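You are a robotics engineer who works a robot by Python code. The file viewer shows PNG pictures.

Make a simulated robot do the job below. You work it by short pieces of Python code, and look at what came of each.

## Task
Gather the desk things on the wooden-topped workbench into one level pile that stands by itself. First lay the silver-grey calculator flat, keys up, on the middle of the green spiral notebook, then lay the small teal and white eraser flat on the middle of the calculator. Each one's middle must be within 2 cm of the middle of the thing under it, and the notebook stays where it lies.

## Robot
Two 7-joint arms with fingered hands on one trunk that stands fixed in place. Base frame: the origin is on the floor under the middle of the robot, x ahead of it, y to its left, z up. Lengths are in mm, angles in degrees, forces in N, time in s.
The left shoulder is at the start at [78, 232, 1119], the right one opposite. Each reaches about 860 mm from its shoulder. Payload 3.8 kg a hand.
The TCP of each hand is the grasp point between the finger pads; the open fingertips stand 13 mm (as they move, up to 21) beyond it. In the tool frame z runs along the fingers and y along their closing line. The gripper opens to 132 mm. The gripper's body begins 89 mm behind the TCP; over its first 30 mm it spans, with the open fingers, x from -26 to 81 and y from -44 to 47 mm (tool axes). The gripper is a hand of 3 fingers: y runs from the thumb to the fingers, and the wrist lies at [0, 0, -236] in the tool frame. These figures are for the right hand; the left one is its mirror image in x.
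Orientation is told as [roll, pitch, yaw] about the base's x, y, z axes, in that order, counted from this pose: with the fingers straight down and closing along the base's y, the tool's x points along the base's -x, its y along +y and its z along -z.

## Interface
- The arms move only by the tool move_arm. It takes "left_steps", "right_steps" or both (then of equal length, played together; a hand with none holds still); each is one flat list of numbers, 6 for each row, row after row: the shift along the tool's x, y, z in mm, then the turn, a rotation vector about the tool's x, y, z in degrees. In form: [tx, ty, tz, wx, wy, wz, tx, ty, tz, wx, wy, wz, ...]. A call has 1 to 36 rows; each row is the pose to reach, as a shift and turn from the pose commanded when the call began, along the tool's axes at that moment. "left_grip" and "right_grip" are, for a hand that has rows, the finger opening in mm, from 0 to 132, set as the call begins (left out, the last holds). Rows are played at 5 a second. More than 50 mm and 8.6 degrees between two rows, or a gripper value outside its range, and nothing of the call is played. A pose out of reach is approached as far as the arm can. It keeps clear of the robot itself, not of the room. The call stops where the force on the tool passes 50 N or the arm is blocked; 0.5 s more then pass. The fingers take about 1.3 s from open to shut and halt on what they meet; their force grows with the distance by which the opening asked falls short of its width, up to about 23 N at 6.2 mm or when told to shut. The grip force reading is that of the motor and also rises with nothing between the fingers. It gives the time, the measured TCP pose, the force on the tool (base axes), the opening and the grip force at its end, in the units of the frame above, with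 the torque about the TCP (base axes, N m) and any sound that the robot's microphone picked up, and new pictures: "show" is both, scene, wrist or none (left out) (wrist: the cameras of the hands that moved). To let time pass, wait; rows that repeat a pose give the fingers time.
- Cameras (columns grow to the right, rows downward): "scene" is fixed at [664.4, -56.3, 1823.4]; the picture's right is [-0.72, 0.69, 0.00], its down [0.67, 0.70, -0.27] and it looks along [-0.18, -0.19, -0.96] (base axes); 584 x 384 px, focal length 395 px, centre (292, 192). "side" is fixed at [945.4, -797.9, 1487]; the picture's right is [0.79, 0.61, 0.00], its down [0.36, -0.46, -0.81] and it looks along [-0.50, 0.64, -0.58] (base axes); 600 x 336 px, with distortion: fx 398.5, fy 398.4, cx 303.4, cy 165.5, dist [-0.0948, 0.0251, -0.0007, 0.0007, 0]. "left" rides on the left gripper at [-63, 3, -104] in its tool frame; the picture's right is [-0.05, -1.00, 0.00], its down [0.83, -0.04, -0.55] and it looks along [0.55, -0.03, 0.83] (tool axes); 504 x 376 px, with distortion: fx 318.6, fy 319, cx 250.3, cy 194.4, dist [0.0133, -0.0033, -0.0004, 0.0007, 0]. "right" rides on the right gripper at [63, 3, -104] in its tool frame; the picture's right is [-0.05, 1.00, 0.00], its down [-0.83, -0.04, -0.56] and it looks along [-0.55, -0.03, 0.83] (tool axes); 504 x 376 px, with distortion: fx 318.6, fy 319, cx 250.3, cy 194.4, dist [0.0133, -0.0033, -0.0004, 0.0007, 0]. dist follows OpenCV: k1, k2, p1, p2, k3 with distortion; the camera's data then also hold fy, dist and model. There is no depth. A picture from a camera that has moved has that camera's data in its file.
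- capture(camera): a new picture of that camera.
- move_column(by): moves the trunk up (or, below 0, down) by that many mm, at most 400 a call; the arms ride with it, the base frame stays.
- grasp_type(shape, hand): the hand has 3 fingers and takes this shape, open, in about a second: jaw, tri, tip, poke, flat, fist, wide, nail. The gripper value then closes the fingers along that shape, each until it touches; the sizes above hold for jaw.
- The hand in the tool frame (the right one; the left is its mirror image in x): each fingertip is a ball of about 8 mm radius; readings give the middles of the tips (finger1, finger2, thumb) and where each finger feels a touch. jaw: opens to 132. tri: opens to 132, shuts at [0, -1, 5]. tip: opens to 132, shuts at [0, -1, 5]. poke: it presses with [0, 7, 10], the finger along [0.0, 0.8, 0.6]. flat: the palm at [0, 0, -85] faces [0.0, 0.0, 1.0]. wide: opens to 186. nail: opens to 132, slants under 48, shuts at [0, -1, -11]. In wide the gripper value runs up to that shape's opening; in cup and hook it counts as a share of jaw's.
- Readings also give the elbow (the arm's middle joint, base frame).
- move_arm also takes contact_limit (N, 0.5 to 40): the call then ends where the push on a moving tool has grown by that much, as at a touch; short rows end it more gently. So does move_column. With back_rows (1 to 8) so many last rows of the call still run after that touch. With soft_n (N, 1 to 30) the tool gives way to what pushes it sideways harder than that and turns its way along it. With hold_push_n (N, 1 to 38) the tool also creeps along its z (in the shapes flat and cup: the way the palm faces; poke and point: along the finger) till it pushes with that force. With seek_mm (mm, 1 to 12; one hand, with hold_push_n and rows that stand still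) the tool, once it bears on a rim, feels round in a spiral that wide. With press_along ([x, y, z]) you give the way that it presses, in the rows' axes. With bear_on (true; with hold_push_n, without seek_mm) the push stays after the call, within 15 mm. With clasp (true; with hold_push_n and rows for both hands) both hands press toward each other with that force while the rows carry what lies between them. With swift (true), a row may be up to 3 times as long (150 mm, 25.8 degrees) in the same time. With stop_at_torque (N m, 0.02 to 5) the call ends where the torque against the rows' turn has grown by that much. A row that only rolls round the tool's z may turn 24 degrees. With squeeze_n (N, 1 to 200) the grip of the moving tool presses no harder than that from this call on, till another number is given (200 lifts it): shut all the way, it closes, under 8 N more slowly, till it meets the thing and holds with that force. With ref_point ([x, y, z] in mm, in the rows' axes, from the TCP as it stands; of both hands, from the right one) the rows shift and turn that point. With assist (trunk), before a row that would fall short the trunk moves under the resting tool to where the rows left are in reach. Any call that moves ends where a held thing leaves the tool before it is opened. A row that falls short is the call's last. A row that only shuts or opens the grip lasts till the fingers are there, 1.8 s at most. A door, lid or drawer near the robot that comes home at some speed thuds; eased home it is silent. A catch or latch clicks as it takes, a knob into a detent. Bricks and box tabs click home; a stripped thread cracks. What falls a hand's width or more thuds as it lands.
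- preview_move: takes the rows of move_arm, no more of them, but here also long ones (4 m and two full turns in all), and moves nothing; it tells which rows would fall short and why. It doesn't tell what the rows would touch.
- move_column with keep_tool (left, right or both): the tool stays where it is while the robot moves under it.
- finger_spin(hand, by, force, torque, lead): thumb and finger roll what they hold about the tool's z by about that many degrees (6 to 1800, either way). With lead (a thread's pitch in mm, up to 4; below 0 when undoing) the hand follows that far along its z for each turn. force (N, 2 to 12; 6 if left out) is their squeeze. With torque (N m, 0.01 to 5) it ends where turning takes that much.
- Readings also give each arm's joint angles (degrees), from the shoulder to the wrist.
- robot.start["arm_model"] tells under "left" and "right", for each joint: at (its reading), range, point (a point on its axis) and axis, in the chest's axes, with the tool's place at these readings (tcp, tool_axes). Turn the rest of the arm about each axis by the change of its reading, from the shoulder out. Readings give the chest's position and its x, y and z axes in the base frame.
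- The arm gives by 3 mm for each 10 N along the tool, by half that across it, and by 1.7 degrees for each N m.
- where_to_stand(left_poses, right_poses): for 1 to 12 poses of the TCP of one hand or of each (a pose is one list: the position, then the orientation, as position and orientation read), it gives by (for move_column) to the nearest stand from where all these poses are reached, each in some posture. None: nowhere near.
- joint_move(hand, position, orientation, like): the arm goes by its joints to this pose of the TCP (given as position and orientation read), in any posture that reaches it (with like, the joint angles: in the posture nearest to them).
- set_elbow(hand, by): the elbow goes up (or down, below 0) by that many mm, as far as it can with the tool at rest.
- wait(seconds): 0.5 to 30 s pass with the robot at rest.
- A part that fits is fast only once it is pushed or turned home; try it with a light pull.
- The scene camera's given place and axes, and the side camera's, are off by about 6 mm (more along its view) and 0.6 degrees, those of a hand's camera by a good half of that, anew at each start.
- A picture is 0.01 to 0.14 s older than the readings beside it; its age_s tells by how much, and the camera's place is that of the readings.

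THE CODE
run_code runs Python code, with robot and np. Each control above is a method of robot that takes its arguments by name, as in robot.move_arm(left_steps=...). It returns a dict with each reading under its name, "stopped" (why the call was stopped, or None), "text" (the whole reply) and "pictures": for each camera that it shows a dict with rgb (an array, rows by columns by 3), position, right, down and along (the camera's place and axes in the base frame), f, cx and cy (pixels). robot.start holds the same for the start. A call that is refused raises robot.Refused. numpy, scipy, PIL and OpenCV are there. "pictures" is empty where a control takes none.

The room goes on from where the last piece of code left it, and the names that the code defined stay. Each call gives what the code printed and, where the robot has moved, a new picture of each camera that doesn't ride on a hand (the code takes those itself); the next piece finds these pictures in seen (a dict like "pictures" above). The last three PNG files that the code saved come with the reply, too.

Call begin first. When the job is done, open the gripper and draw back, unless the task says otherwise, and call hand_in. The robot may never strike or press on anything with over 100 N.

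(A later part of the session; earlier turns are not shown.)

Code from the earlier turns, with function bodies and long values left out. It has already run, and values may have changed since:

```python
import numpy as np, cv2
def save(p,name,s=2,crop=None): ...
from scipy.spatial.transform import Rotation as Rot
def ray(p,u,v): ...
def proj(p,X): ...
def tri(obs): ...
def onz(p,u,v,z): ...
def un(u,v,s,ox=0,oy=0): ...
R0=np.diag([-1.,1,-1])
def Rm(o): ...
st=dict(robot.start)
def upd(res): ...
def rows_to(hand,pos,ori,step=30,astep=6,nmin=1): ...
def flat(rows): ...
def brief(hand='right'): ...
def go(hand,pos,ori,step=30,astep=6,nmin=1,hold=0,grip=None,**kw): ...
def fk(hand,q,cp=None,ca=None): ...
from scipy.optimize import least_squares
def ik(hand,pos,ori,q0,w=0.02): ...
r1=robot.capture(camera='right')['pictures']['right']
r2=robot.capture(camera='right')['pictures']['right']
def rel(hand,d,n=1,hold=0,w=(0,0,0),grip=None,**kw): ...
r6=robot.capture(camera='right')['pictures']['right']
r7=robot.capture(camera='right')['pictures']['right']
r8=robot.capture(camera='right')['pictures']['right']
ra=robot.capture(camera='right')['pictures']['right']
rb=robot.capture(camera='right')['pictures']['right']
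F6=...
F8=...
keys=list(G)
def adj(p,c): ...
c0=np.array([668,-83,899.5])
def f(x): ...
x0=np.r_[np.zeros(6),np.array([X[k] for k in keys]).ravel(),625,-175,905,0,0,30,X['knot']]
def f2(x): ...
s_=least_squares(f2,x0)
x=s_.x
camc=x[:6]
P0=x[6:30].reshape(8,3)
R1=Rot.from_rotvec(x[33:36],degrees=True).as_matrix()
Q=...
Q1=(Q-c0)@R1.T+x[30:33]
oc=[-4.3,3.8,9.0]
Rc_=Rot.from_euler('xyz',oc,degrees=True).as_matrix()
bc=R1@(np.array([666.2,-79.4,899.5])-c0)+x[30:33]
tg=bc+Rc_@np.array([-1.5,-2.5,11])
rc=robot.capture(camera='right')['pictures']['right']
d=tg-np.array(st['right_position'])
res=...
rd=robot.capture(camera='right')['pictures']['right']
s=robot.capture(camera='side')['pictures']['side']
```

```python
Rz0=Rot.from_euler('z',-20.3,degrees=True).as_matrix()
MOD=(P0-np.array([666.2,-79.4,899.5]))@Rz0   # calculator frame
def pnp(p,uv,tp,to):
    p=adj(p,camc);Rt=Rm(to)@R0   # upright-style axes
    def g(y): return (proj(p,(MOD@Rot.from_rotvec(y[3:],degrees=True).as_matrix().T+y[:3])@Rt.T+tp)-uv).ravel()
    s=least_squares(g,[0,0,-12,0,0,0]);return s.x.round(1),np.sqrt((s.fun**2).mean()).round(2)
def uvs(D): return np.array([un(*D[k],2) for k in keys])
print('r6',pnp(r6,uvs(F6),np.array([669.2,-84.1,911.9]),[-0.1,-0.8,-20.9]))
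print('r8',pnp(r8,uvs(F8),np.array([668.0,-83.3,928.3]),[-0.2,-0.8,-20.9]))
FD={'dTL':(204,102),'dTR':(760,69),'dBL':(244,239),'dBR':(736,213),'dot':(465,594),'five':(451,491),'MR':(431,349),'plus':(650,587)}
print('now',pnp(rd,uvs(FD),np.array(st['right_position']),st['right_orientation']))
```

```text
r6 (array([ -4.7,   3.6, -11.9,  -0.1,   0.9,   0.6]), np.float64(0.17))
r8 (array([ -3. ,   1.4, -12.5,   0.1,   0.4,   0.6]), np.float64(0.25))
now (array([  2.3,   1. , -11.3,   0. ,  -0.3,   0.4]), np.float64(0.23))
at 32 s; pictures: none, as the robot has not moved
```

```python
rel('right',[1,0.5,1.5],n=1,hold=3,grip=112,w=[1.0,0.15,0]);print(st['right_fingertips'])
res=rel('right',[0,0,-7],n=7,contact_limit=2.5);print(res.get('right_touch'))
res=rel('right',[0,0,0],n=1,hold=6,grip=0,squeeze_n=16)
print({k:v for k,v in res.items() if k.startswith('right')})
re_=robot.capture(camera='right')['pictures']['right'];save(re_,'b.png',2)
s=robot.capture(camera='side')['pictures']['side'];save(s,'c.png',10,(310,150,420,250))
```

```text
t 33.5 stop None {'position': [623.8, -170.7, 920.1], 'orientation': [-3.2, 3.7, 9.0], 'ft_force': [-0.6, -0.2, -0.5], 'wrist_torque': [0.0, 0.01, -0.02], 'width': 108.6, 'gripper_force': 0.0}
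[[13.0, 62.5, 6.6], [-11.9, 64.7, 4.0], [-0.1, -63.3, 3.8]]
t 35.2 stop stopped in row 6 (right hand): the force on the tool changed by as much as was asked; the commanded pose now lies on the row's line, as far along as the tool got {'position': [624.8, -171.4, 916.7], 'orientation': [-2.9, 3.5, 9.0], 'ft_force': [0.4, -0.5, 1.3], 'wrist_torque': [0.07, 0.01, -0.01], 'width': 112.4, 'gripper_force': 0.1}
[None, [-15.7, 69.0, 13.2], None]
t 37.4 stop None {'position': [624.8, -171.5, 916.9], 'orientation': [-3.0, 3.5, 9.0], 'ft_force': [0.2, 0.1, 2.3], 'wrist_torque': [0.06, -0.01, 0.01], 'width': 93.0, 'gripper_force': 16.1}
{'right_position': [624.8, -171.5, 916.9], 'right_orientation': [-3.0, 3.5, 9.0], 'right_ft_force': [0.2, 0.1, 2.3], 'right_mean force': [0.07, 0.79, 1.63], 'right_wrist_torque': [0.06, -0.01, 0.01], 'right_width': 93.0, 'right_gripper_force': 16.1, 'right_shape': 'jaw', 'right_fingertips': [[11.6, 54.2, 5.3], [-12.3, 55.0, 5.5], [-0.7, -57.1, 4.1]], 'right_touch': [[11.2, 49.0, 4.9], [-12.4, 49.9, 7.0], [-0.9, -51.2, 2.7]], 'right_joint angles': [124.6, 46.5, -101.2, 61.2, -66.9, 85.0, 117.8], 'right_elbow': [382.7, -310.7, 1187.8], "right joints allow a turn about the tool's z of": [70.0, -290.0]}
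at 37 s; pictures: scene, side, b.png, c.png
```

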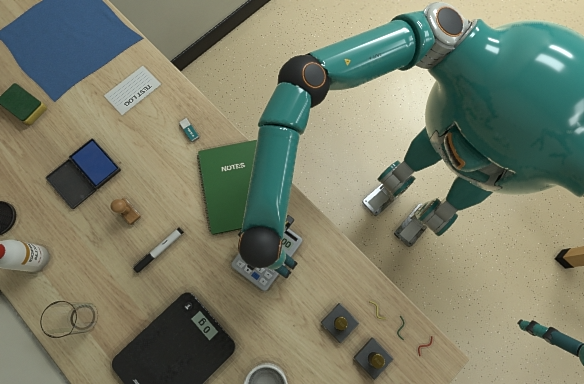

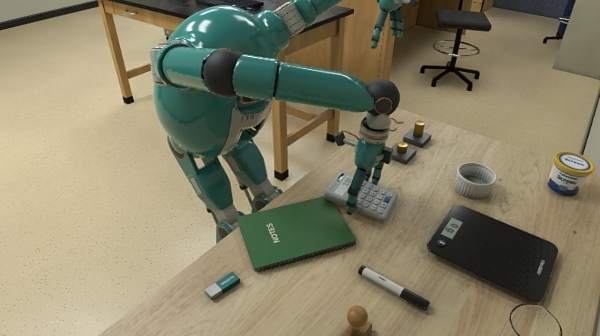

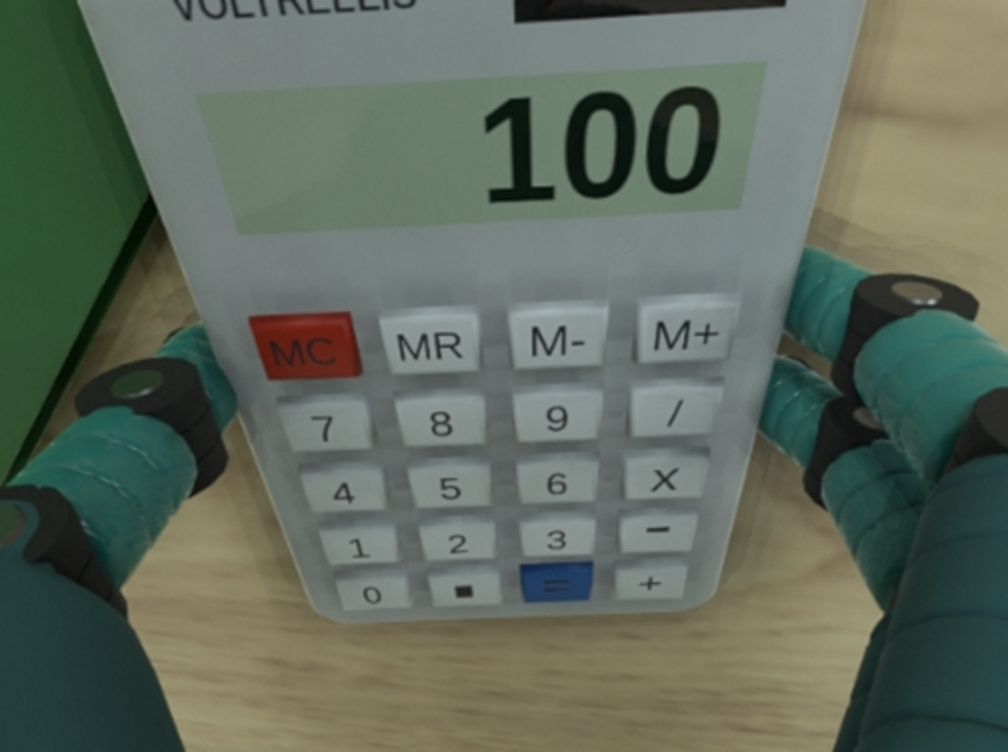

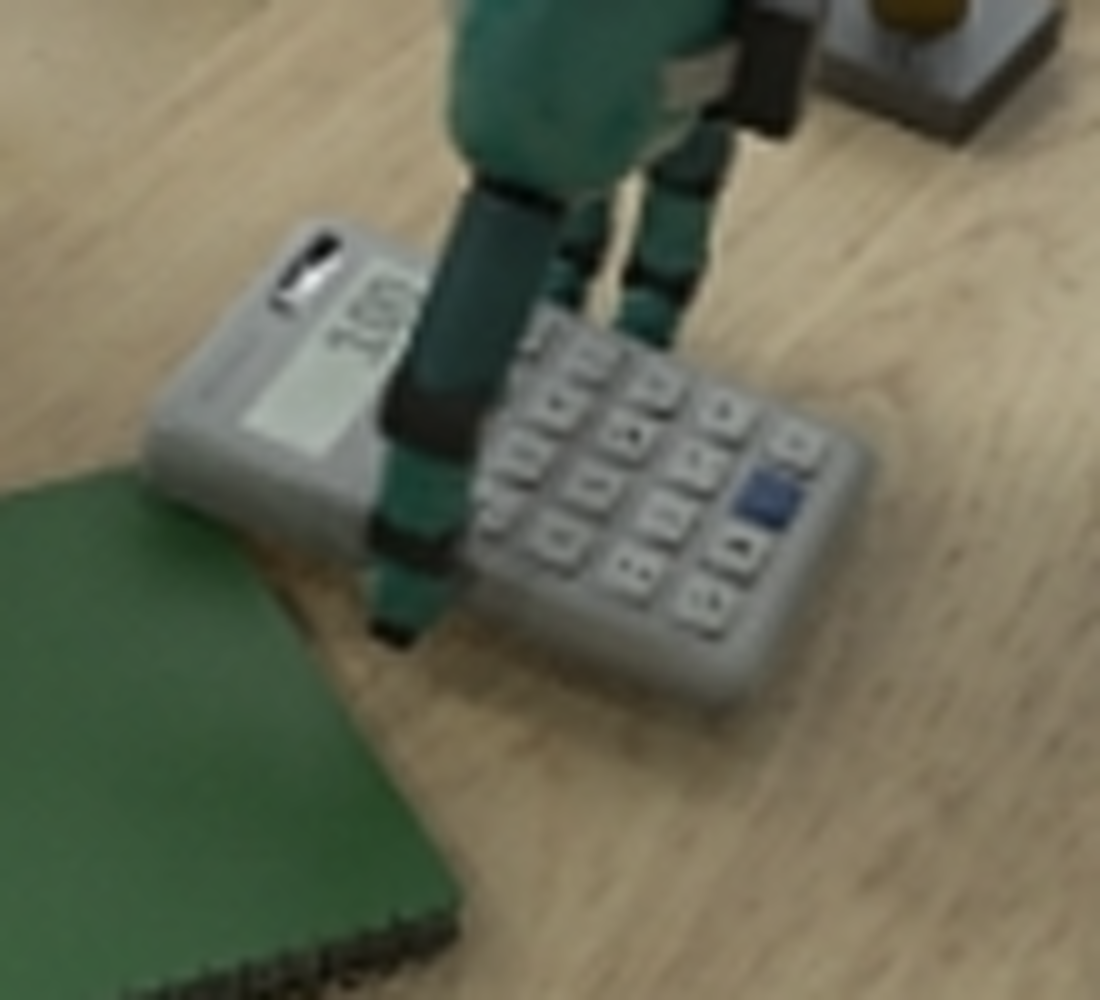

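```python
def track(p0,p1,uv):
    a=cv2.cvtColor(p0['rgb'],cv2.COLOR_RGB2GRAY);b=cv2.cvtColor(p1['rgb'],cv2.COLOR_RGB2GRAY)
    q,s_,e=cv2.calcOpticalFlowPyrLK(a,b,uv.astype(np.float32).reshape(-1,1,2),None,winSize=(21,21),maxLevel=2)
    return q[:,0].astype(float)
FE={'dTL':(196,93),'dTR':(767,61),'dBL':(238,235),'dBR':(741,208),'dot':(464,591),'five':(450,489),'MR':(430,346),'plus':(649,583)}
uvE=uvs(FE)
def chk(name=None):
    p=robot.capture(camera='right')['pictures']['right']
    uv=track(re_,p,uvE)
    print('  shift px',(uv-uvE)[4:].round(1).tolist(),pnp(p,uv,np.array(st['right_position']),st['right_orientation']),st.get('right_touch'))
    if name: save(p,name,2)
    return p
chk()
rel('right',[0,0,7],n=4,hold=2);chk()
go('right',[624.8,-171.5,930],[1.0,-0.1,9.0],step=2,astep=1,hold=2);chk()
upd(robot.wait(seconds=4));brief();chk('b.png')
s=robot.capture(camera='side')['pictures']['side'];save(s,'c.png',10,(310,150,420,250))
```

```text
shift px [[0.0, -0.0], [-0.0, -0.1], [-0.0, -0.0], [0.1, 0.0]] (array([-15.1,  -3.4,  16.9, -24.1,  10.6,  -5.1]), np.float64(18.65)) [[11.2, 49.0, 4.9], [-12.4, 49.9, 7.0], [-0.9, -51.2, 2.7]]
t 38.9 stop None {'position': [625.2, -171.1, 924.4], 'orientation': [-3.1, 3.5, 9.1], 'ft_force': [0.1, -0.2, -1.1], 'wrist_torque': [-0.02, -0.01, -0.03], 'width': 92.9, 'gripper_force': 15.3}
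  shift px [[-0.2, -0.1], [-0.2, -0.2], [-0.2, -0.2], [-0.2, -0.0]] (array([  1.1,   1.6, -11.5,  -0.5,   0.1,  -0.1]), np.float64(0.51)) [[11.7, 50.0, 5.4], [-12.3, 48.5, 5.1], [-0.2, -51.1, 3.3]]
t 40.8 stop None {'position': [622.5, -171.3, 930.6], 'orientation': [1.2, 0.0, 8.6], 'ft_force': [-0.8, 0.0, -0.5], 'wrist_torque': [-0.01, -0.03, 0.0], 'width': 92.9, 'gripper_force': 16.2}
  shift px [[-0.3, -0.1], [-0.2, 0.1], [-0.2, -0.2], [-0.4, 0.1]] (array([ 25.4,  34. , -34.2,  66.2, -54.8,   5.7]), np.float64(49.43)) [[10.8, 48.9, 5.5], [-11.8, 48.3, 4.8], [-0.4, -50.8, 2.8]]
t 44.8 stop None {'position': [622.5, -171.3, 930.6], 'orientation': [1.2, 0.1, 8.6], 'ft_force': [-0.1, 0.0, -1.1], 'wrist_torque': [0.01, -0.03, -0.01], 'width': 92.9, 'gripper_force': 15.9}
  shift px [[-0.7, 0.9], [-0.9, 0.0], [-0.9, -0.7], [-0.6, 0.8]] (array([  1.2,   1.9, -11.4,  -0.9,  -0.3,   0.2]), np.float64(0.33)) [[11.0, 48.8, 6.2], [-12.0, 48.3, 5.1], [0.4, -51.2, 2.9]]
at 45 s; pictures: scene, side, b.png, c.png
```

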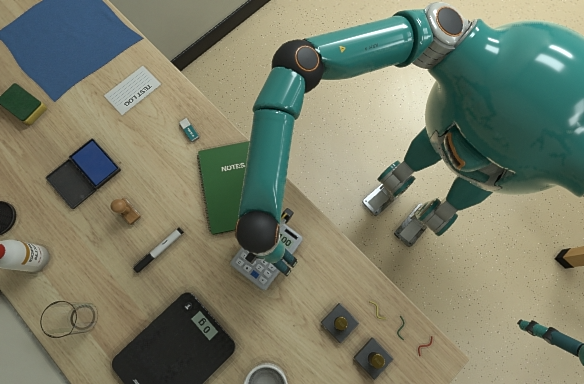

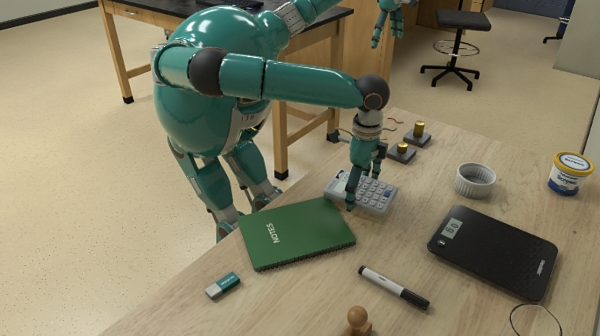

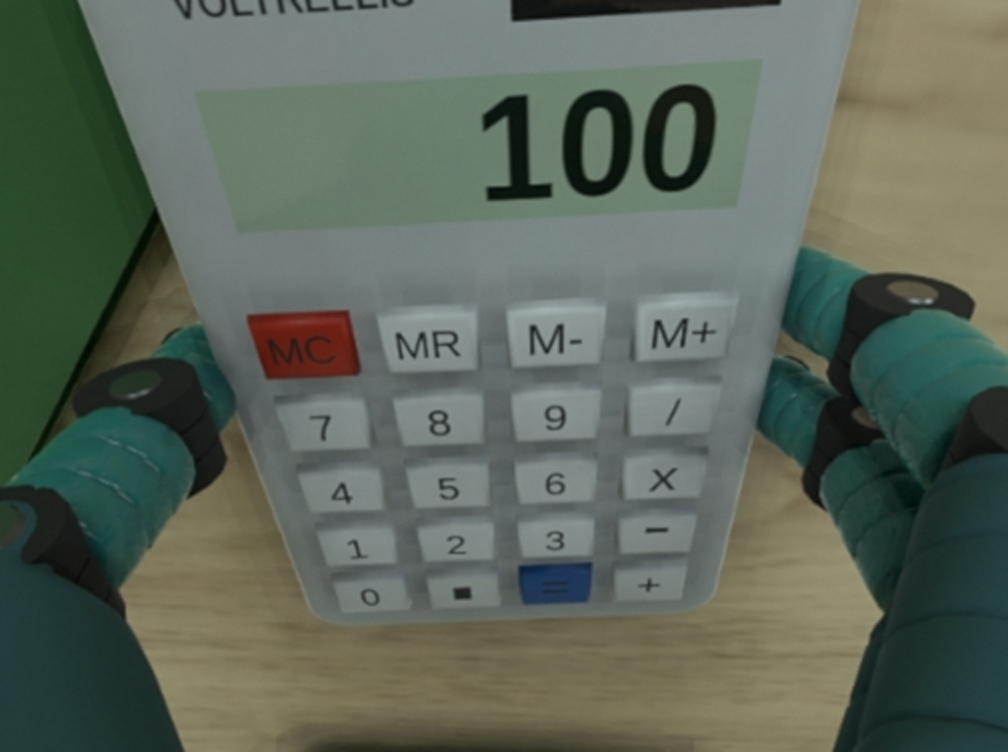

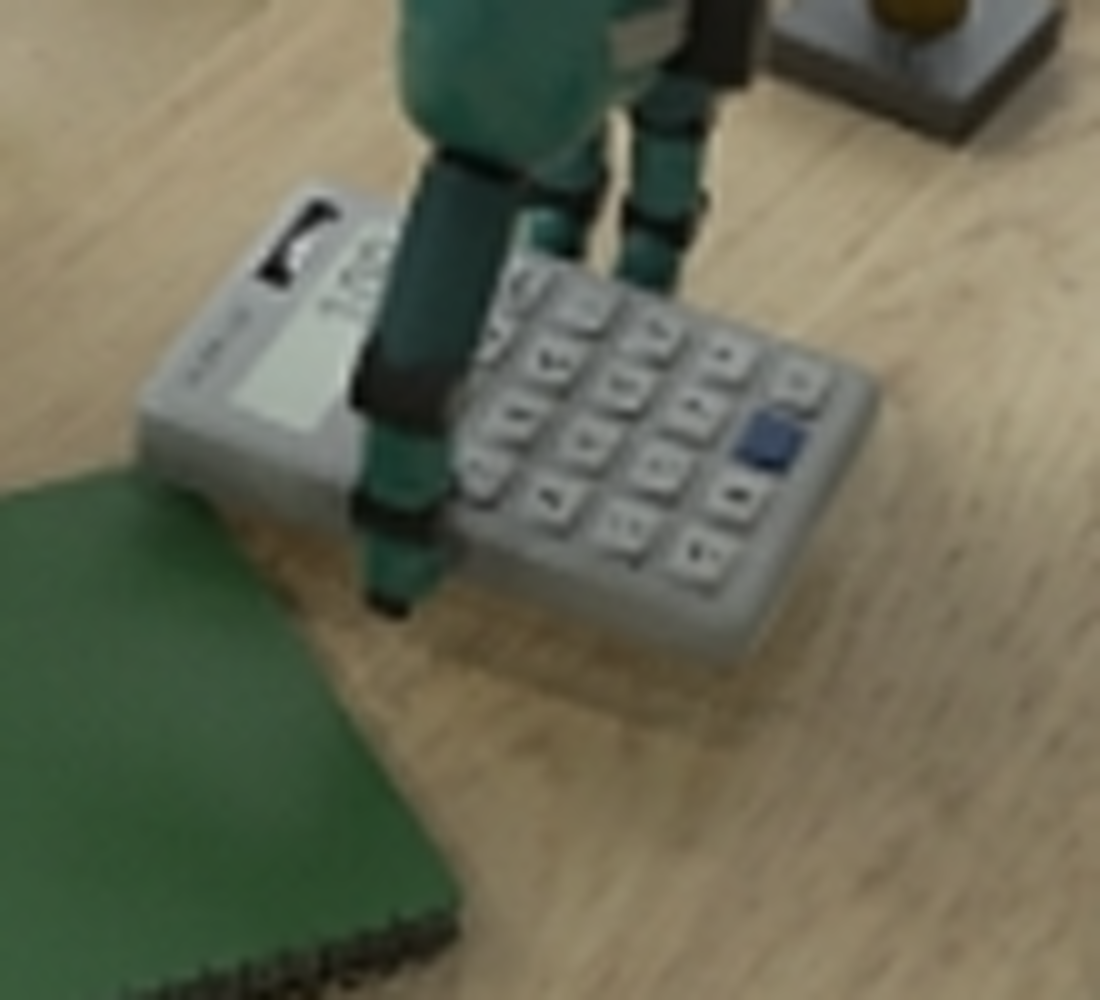

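```python
def chk(name=None):
    p=robot.capture(camera='right')['pictures']['right']
    uv=track(re_,p,uvE[4:]);d=uv-uvE[4:]
    print('  shift px',d.round(1).tolist(),st.get('right_touch'))
    if name: save(p,name,2)
    return p,np.abs(d).max()
A=np.array([622.5,-171.3,932]);B=np.array([572.5,-345,932])
for fr,yaw in [(.25,15),(.5,27),(.75,42),(1,58)]:
    go('right',A+(B-A)*fr,[1.0,0.1,yaw],step=5,astep=2,hold=2)
    p,m=chk('b.png')
    if st['stopped'] or m>5: break
s=robot.capture(camera='side')['pictures']['side'];save(s,'c.png',6,(210,150,390,300))
```

```text
t 47.5 stop None {'position': [610.7, -214.2, 930.3], 'orientation': [1.0, 0.1, 14.8], 'ft_force': [0.2, 0.8, -0.8], 'wrist_torque': [-0.01, -0.02, -0.01], 'width': 92.9, 'gripper_force': 16.1}
  shift px [[-0.7, 1.0], [-1.0, 0.0], [-1.0, -0.8], [-0.5, 1.0]] [[10.8, 48.2, 6.0], [-12.1, 48.9, 5.7], [0.1, -50.7, 3.0]]
t 50.0 stop None {'position': [597.3, -258.1, 932.3], 'orientation': [1.0, 0.0, 27.2], 'ft_force': [-0.6, -0.2, -1.1], 'wrist_torque': [0.01, 0.0, 0.0], 'width': 92.9, 'gripper_force': 15.7}
  shift px [[-0.7, 1.1], [-0.9, 0.2], [-1.0, -0.8], [-0.6, 1.6]] [[10.7, 49.1, 6.5], [-12.7, 49.1, 4.3], [0.2, -51.2, 3.3]]
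t 52.6 stop None {'position': [587.0, -302.0, 933.7], 'orientation': [1.0, 0.3, 42.4], 'ft_force': [0.7, -0.5, -0.3], 'wrist_torque': [0.03, 0.01, -0.01], 'width': 92.9, 'gripper_force': 16.0}
  shift px [[-0.7, 1.2], [-0.9, 0.1], [-1.0, -0.8], [-0.7, 1.7]] [[11.4, 48.9, 6.1], [-11.3, 48.6, 5.0], [-0.5, -51.1, 2.8]]
t 55.1 stop None {'position': [572.8, -346.3, 931.4], 'orientation': [1.1, 0.2, 58.0], 'ft_force': [0.1, -0.6, -1.9], 'wrist_torque': [0.04, 0.0, -0.02], 'width': 92.9, 'gripper_force': 16.1}
  shift px [[-0.8, 1.3], [-1.0, -0.1], [-1.0, -0.9], [-0.7, 1.4]] [[10.6, 49.8, 6.6], [-11.7, 49.0, 5.0], [0.5, -50.9, 3.6]]
at 55 s; pictures: scene, side, b.png, c.png
```

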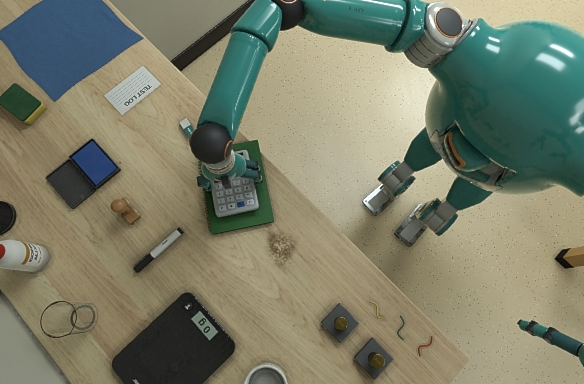

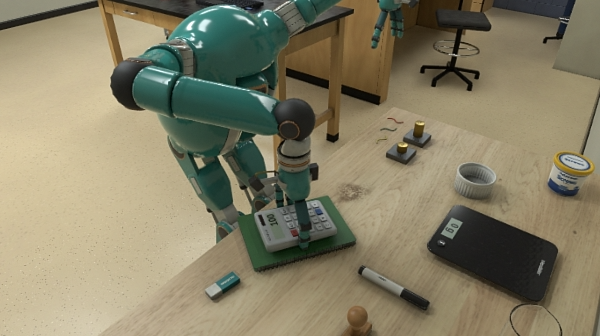

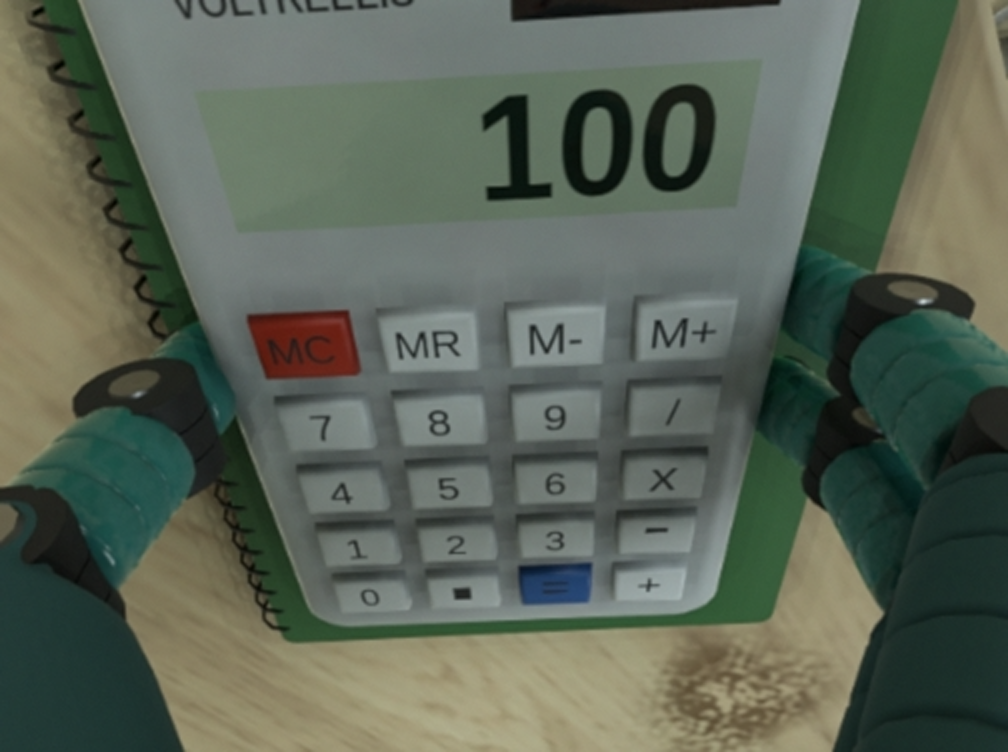

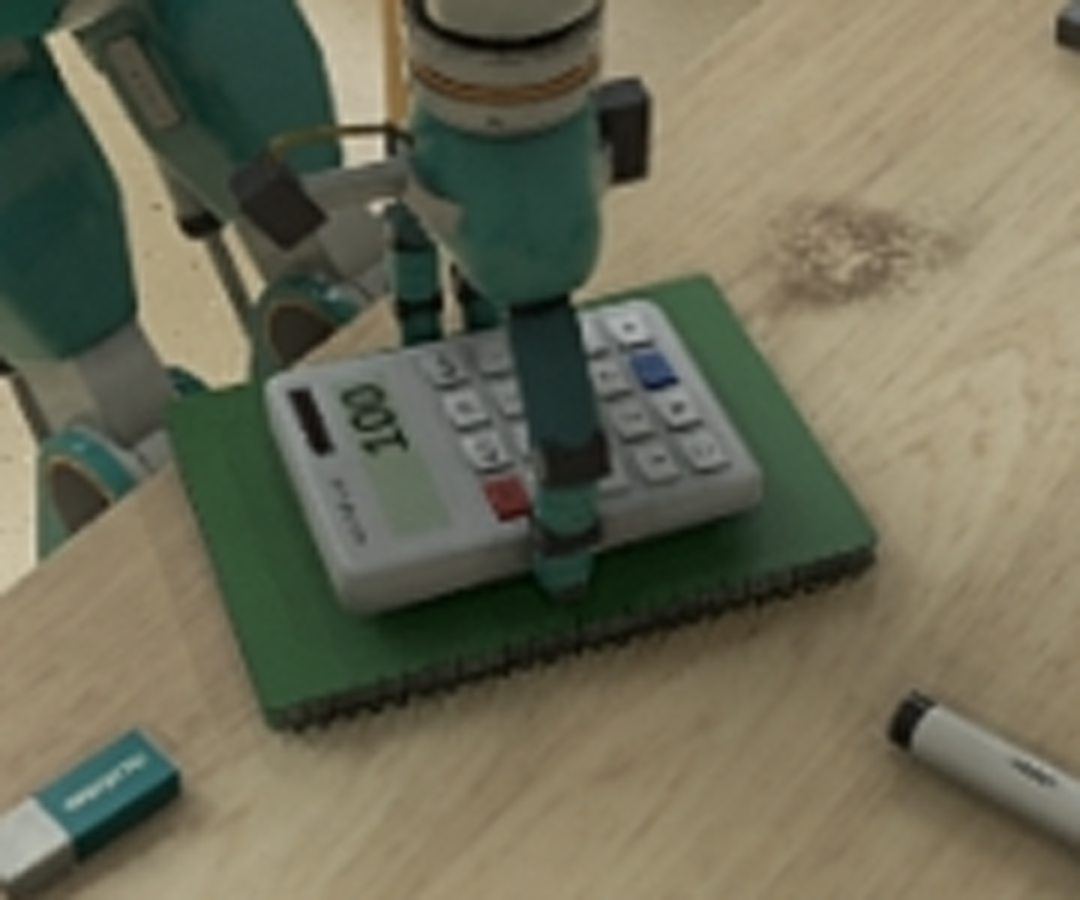

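```python
pa=adj(p,camc)
n=[onz(pa,*un(u,v,2),910) for u,v in [(288,644),(772,621),(955,0)]]
tp=np.array(st['right_position']);Rt=Rm(st['right_orientation'])@R0
print([((q-tp)@Rt).round(1) for q in n])
print(pnp(p,uvE+[-0.9,0],tp,st['right_orientation']))
```

```text
[array([111.3, -70.4, -19.7]), array([112. ,  81. , -22.6]), array([-53.3,  80.8, -23.1])]
(array([  1.8,   0.7, -10.5,  -0.7,   0.4,  -0.2]), np.float64(0.31))
at 55 s; pictures: none, as the robot has not moved
```

```python
rel('right',Rt@np.array([3.5,4,0]),n=3,hold=2,w=Rt@np.array([-0.4,-0.3,0]))
res=rel('right',[0,0,-14],n=14,contact_limit=3)
print({k:v for k,v in res.items() if k.startswith('right')})
p,m=chk('b.png')
s=robot.capture(camera='side')['pictures']['side'];save(s,'c.png',6,(210,150,390,300))
```

```text
t 56.4 stop None {'position': [570.4, -340.9, 931.8], 'orientation': [0.4, -0.3, 57.8], 'ft_force': [0.5, -0.2, -1.3], 'wrist_torque': [0.01, 0.03, 0.01], 'width': 92.9, 'gripper_force': 16.1}
t 58.4 stop stopped in row 8 (right hand): the force on the tool changed by as much as was asked; the commanded pose now lies on the row's line, as far along as the tool got {'position': [570.7, -341.5, 926.7], 'orientation': [0.5, -0.2, 57.8], 'ft_force': [0.3, 0.4, 0.6], 'wrist_torque': [0.02, 0.04, 0.01], 'width': 92.9, 'gripper_force': 15.6}
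{'right_position': [570.7, -341.5, 926.7], 'right_orientation': [0.5, -0.2, 57.8], 'right_ft_force': [0.3, 0.4, 0.6], 'right_wrist_torque': [0.02, 0.04, 0.01], 'right_width': 92.9, 'right_gripper_force': 15.6, 'right_shape': 'jaw', 'right_fingertips': [[11.7, 53.8, 5.2], [-12.1, 54.1, 5.0], [-0.7, -57.1, 4.1]], 'right_touch': [[12.0, 50.0, 7.2], [-11.6, 49.7, 4.6], [-0.3, -51.3, 2.9]], 'right_joint angles': [119.5, 76.6, -96.6, 82.1, -72.0, 82.1, 60.4], 'right_elbow': [298.5, -456.5, 1193.5], "right joints allow a turn about the tool's z of": [110.0, -230.0]}
  shift px [[-0.8, 1.3], [-1.1, -0.2], [-1.1, -0.8], [-0.7, 1.4]] [[12.0, 50.0, 7.2], [-11.6, 49.7, 4.6], [-0.3, -51.3, 2.9]]
at 58 s; pictures: scene, side, b.png, c.png
```

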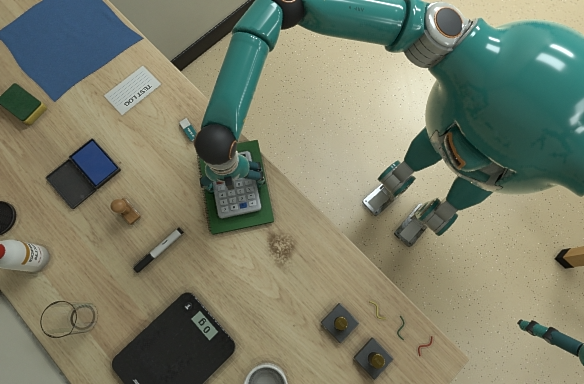

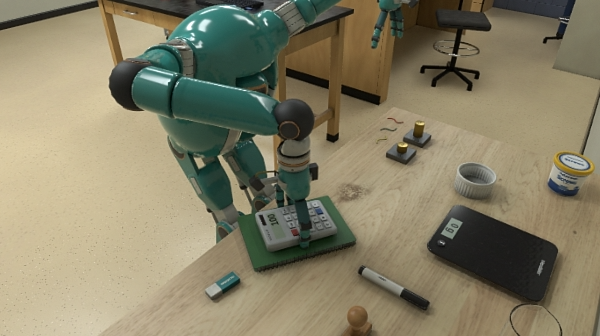

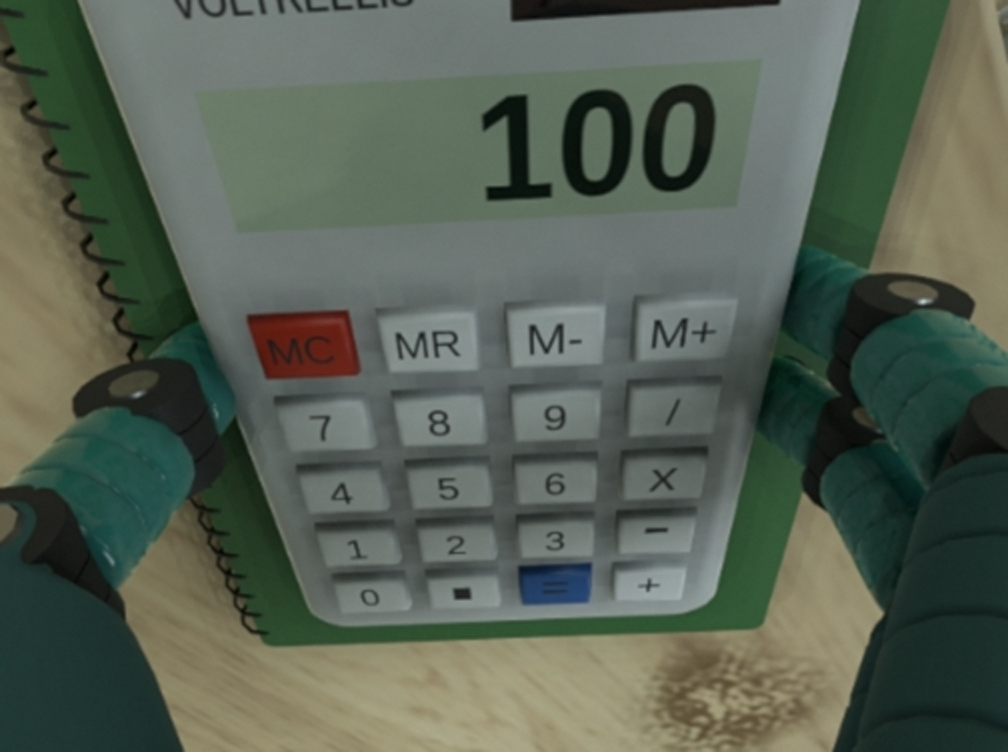

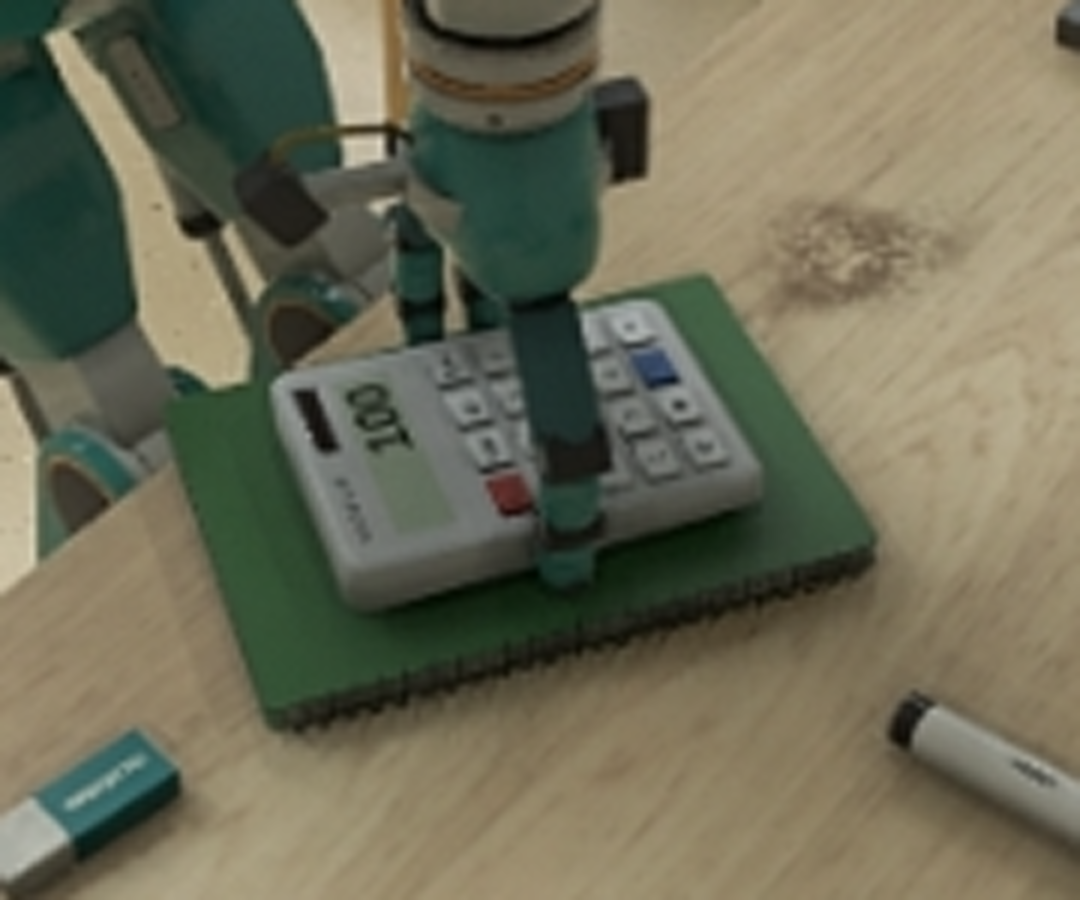

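```python
res=rel('right',[0,0,0.7],n=1,hold=5,grip=114)
print({k:v for k,v in res.items() if k.startswith('right')})
p=robot.capture(camera='right')['pictures']['right'];save(p,'a.png',2)
rel('right',[0,0,30],n=6)
go('right',[548,-378,1030],[0,0,58],step=20,hold=3)
rf=robot.capture(camera='right')['pictures']['right'];save(rf,'b.png',3)
s=robot.capture(camera='side')['pictures']['side'];save(s,'c.png',6,(210,150,390,300))
```

```text
t 60.8 stop None {'position': [569.8, -340.9, 927.2], 'orientation': [0.4, -0.2, 57.8], 'ft_force': [0.1, -0.3, -0.3], 'wrist_torque': [-0.05, 0.02, 0.0], 'width': 114.9, 'gripper_force': 0.0}
{'right_position': [569.8, -340.9, 927.2], 'right_orientation': [0.4, -0.2, 57.8], 'right_ft_force': [0.1, -0.3, -0.3], 'right_mean force': [-0.1, -0.02, 0.15], 'right_wrist_torque': [-0.05, 0.02, 0.0], 'right_width': 114.9, 'right_gripper_force': 0.0, 'right_shape': 'jaw', 'right_fingertips': [[11.4, 64.4, 6.4], [-11.1, 65.5, 5.5], [-0.5, -66.2, 3.8]], 'right_joint angles': [119.6, 76.7, -96.6, 82.2, -72.1, 82.1, 60.5], 'right_elbow': [298.5, -456.5, 1193.5], "right joints allow a turn about the tool's z of": [110.0, -230.0]}
t 62.3 stop None {'position': [569.0, -340.8, 956.8], 'orientation': [0.4, -0.3, 57.8], 'ft_force': [0.3, 0.0, -0.6], 'wrist_torque': [0.02, -0.02, -0.02], 'width': 114.9, 'gripper_force': 0.0}
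t 64.0 stop None {'position': [548.8, -377.0, 1031.7], 'orientation': [0.1, 0.2, 57.8], 'ft_force': [0.1, 0.1, 1.8], 'wrist_torque': [0.03, 0.02, 0.0], 'width': 114.9, 'gripper_force': 0.0}
at 64 s; pictures: scene, side, a.png, b.png, c.png
```

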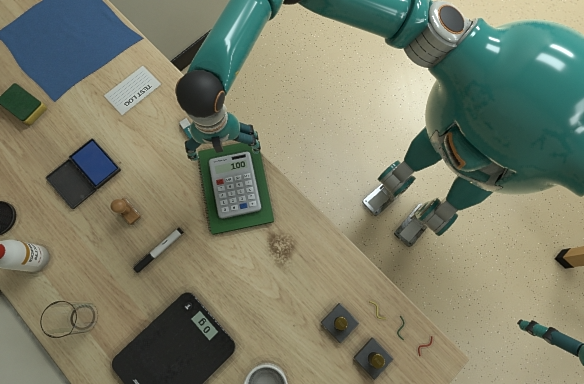

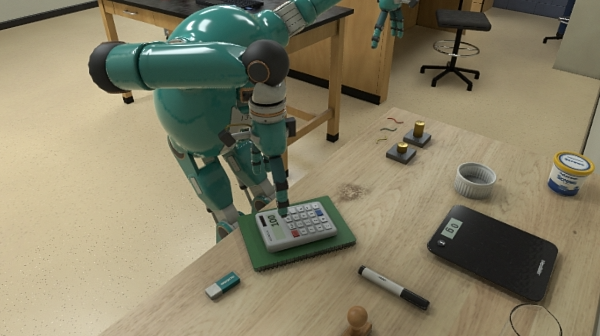

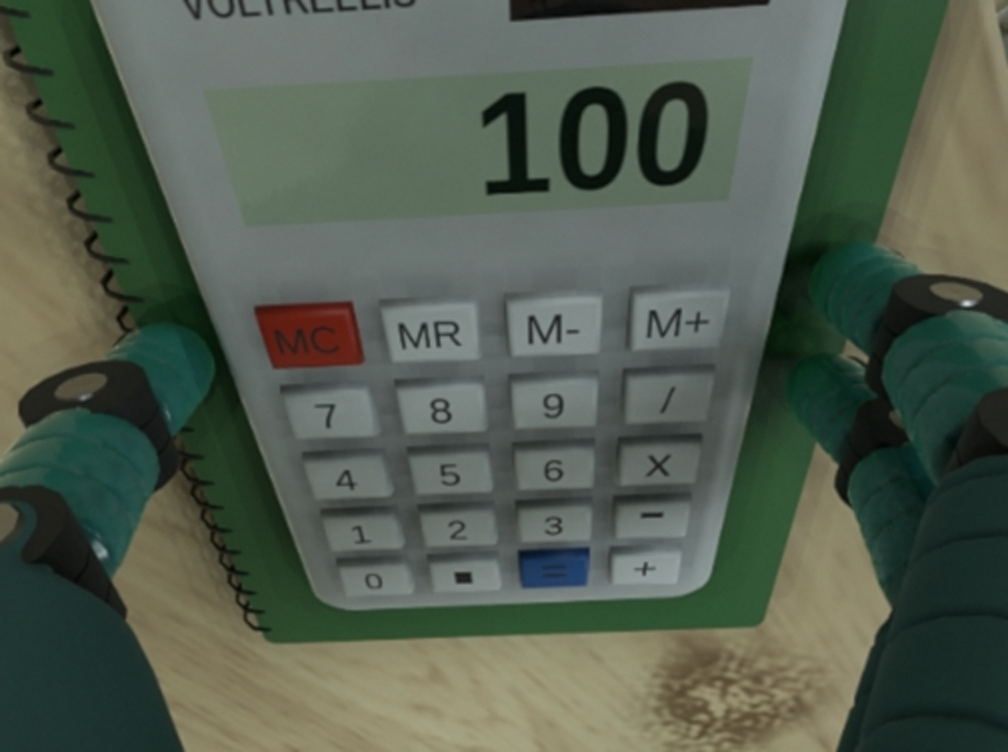

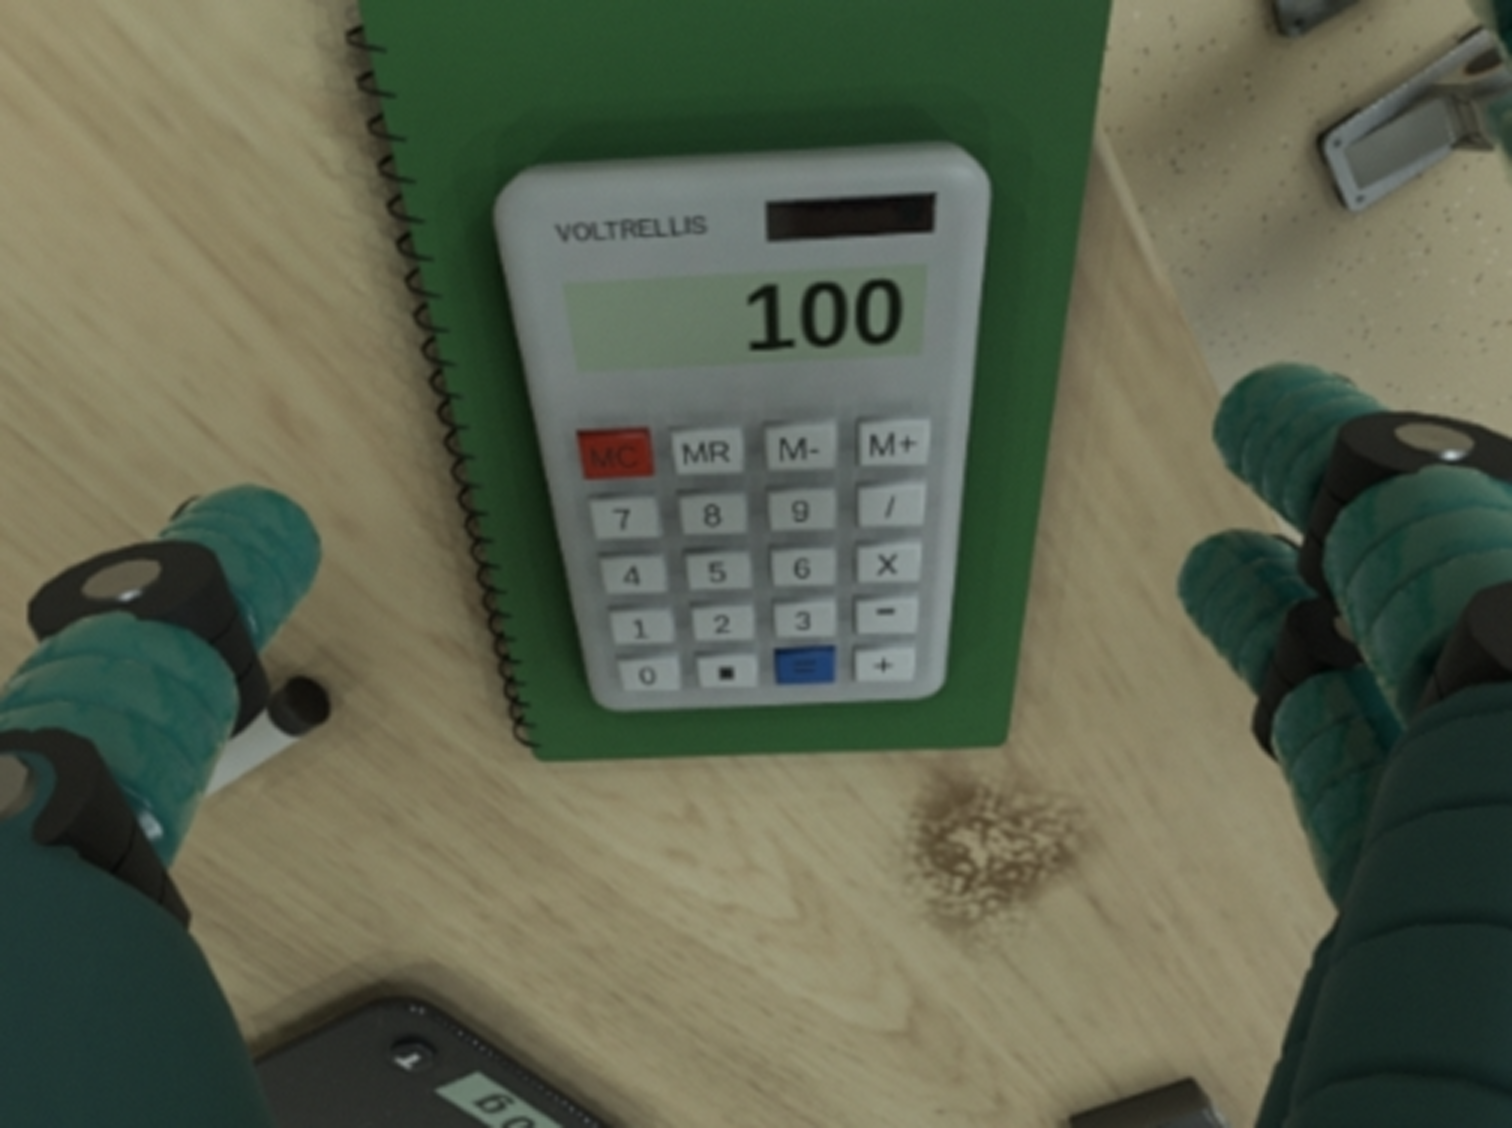

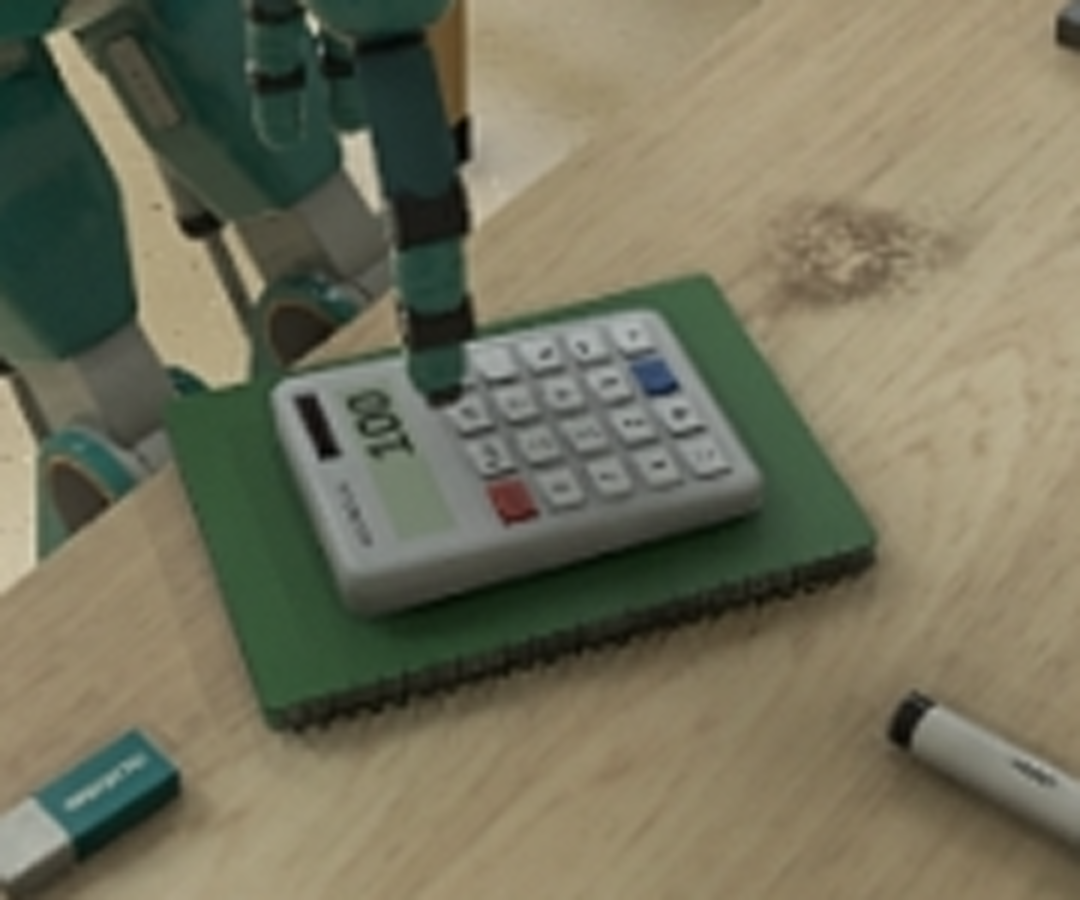

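```python
FF={'dTL':(563,283),'dTR':(928,265),'dBL':(577,371),'dBR':(922,354),'dot':(726,673),'five':(717,572),'MR':(706,452),'plus':(883,664)}
y_,e_=pnp(rf,np.array([un(*FF[k],3) for k in keys]),np.array([570,-341,925.]),[0,0,58]);print(y_,e_)
Rz58=Rot.from_euler('z',58,degrees=True).as_matrix()
calc_c=np.array([570,-341,925.])+Rz58@y_[:3];print(calc_c,MOD.round(1))
go('right',[552,-580,1000],[0,0,80.6],step=25,hold=3,grip=60)
rg=robot.capture(camera='right')['pictures']['right'];save(rg,'a.png',3)
go('right',[559,-540,950],[0,0,80.6],step=15,hold=3)
rh=robot.capture(camera='right')['pictures']['right'];save(rh,'b.png',3)
print(st['right_fingertips'],st['right_joint angles'])
```

```text
[  2.3  -0.2 -13.2  -0.3   0.1  -0.1] 0.18
[ 571.38842393 -339.15547323  911.8       ] [[-51.6 -38.9  18.9]
 [-52.   37.4  20.3]
 [-31.6 -38.8  18.2]
 [-32.2  37.6  18.8]
 [ 56.5 -11.1  16.4]
 [ 23.6 -11.2  16.9]
 [-10.8 -11.5  18.6]
 [ 56.   32.1  16.5]]
t 66.5 stop None {'position': [553.1, -580.7, 998.8], 'orientation': [-0.3, 0.0, 80.6], 'ft_force': [0.0, 0.1, 0.1], 'wrist_torque': [-0.03, -0.05, -0.03], 'width': 59.7, 'gripper_force': 0.1}
t 68.2 stop None {'position': [558.6, -538.6, 950.9], 'orientation': [0.3, -0.4, 80.6], 'ft_force': [0.6, -0.5, -0.4], 'wrist_torque': [-0.01, 0.0, -0.01], 'width': 59.7, 'gripper_force': 0.0}
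[[11.7, 36.5, 4.3], [-11.4, 38.5, 5.1], [-0.2, -39.0, 4.7]] [113.4, 84.6, -93.0, 57.0, -72.4, 89.2, 5.4]
at 68 s; pictures: scene, side, a.png, b.png
```

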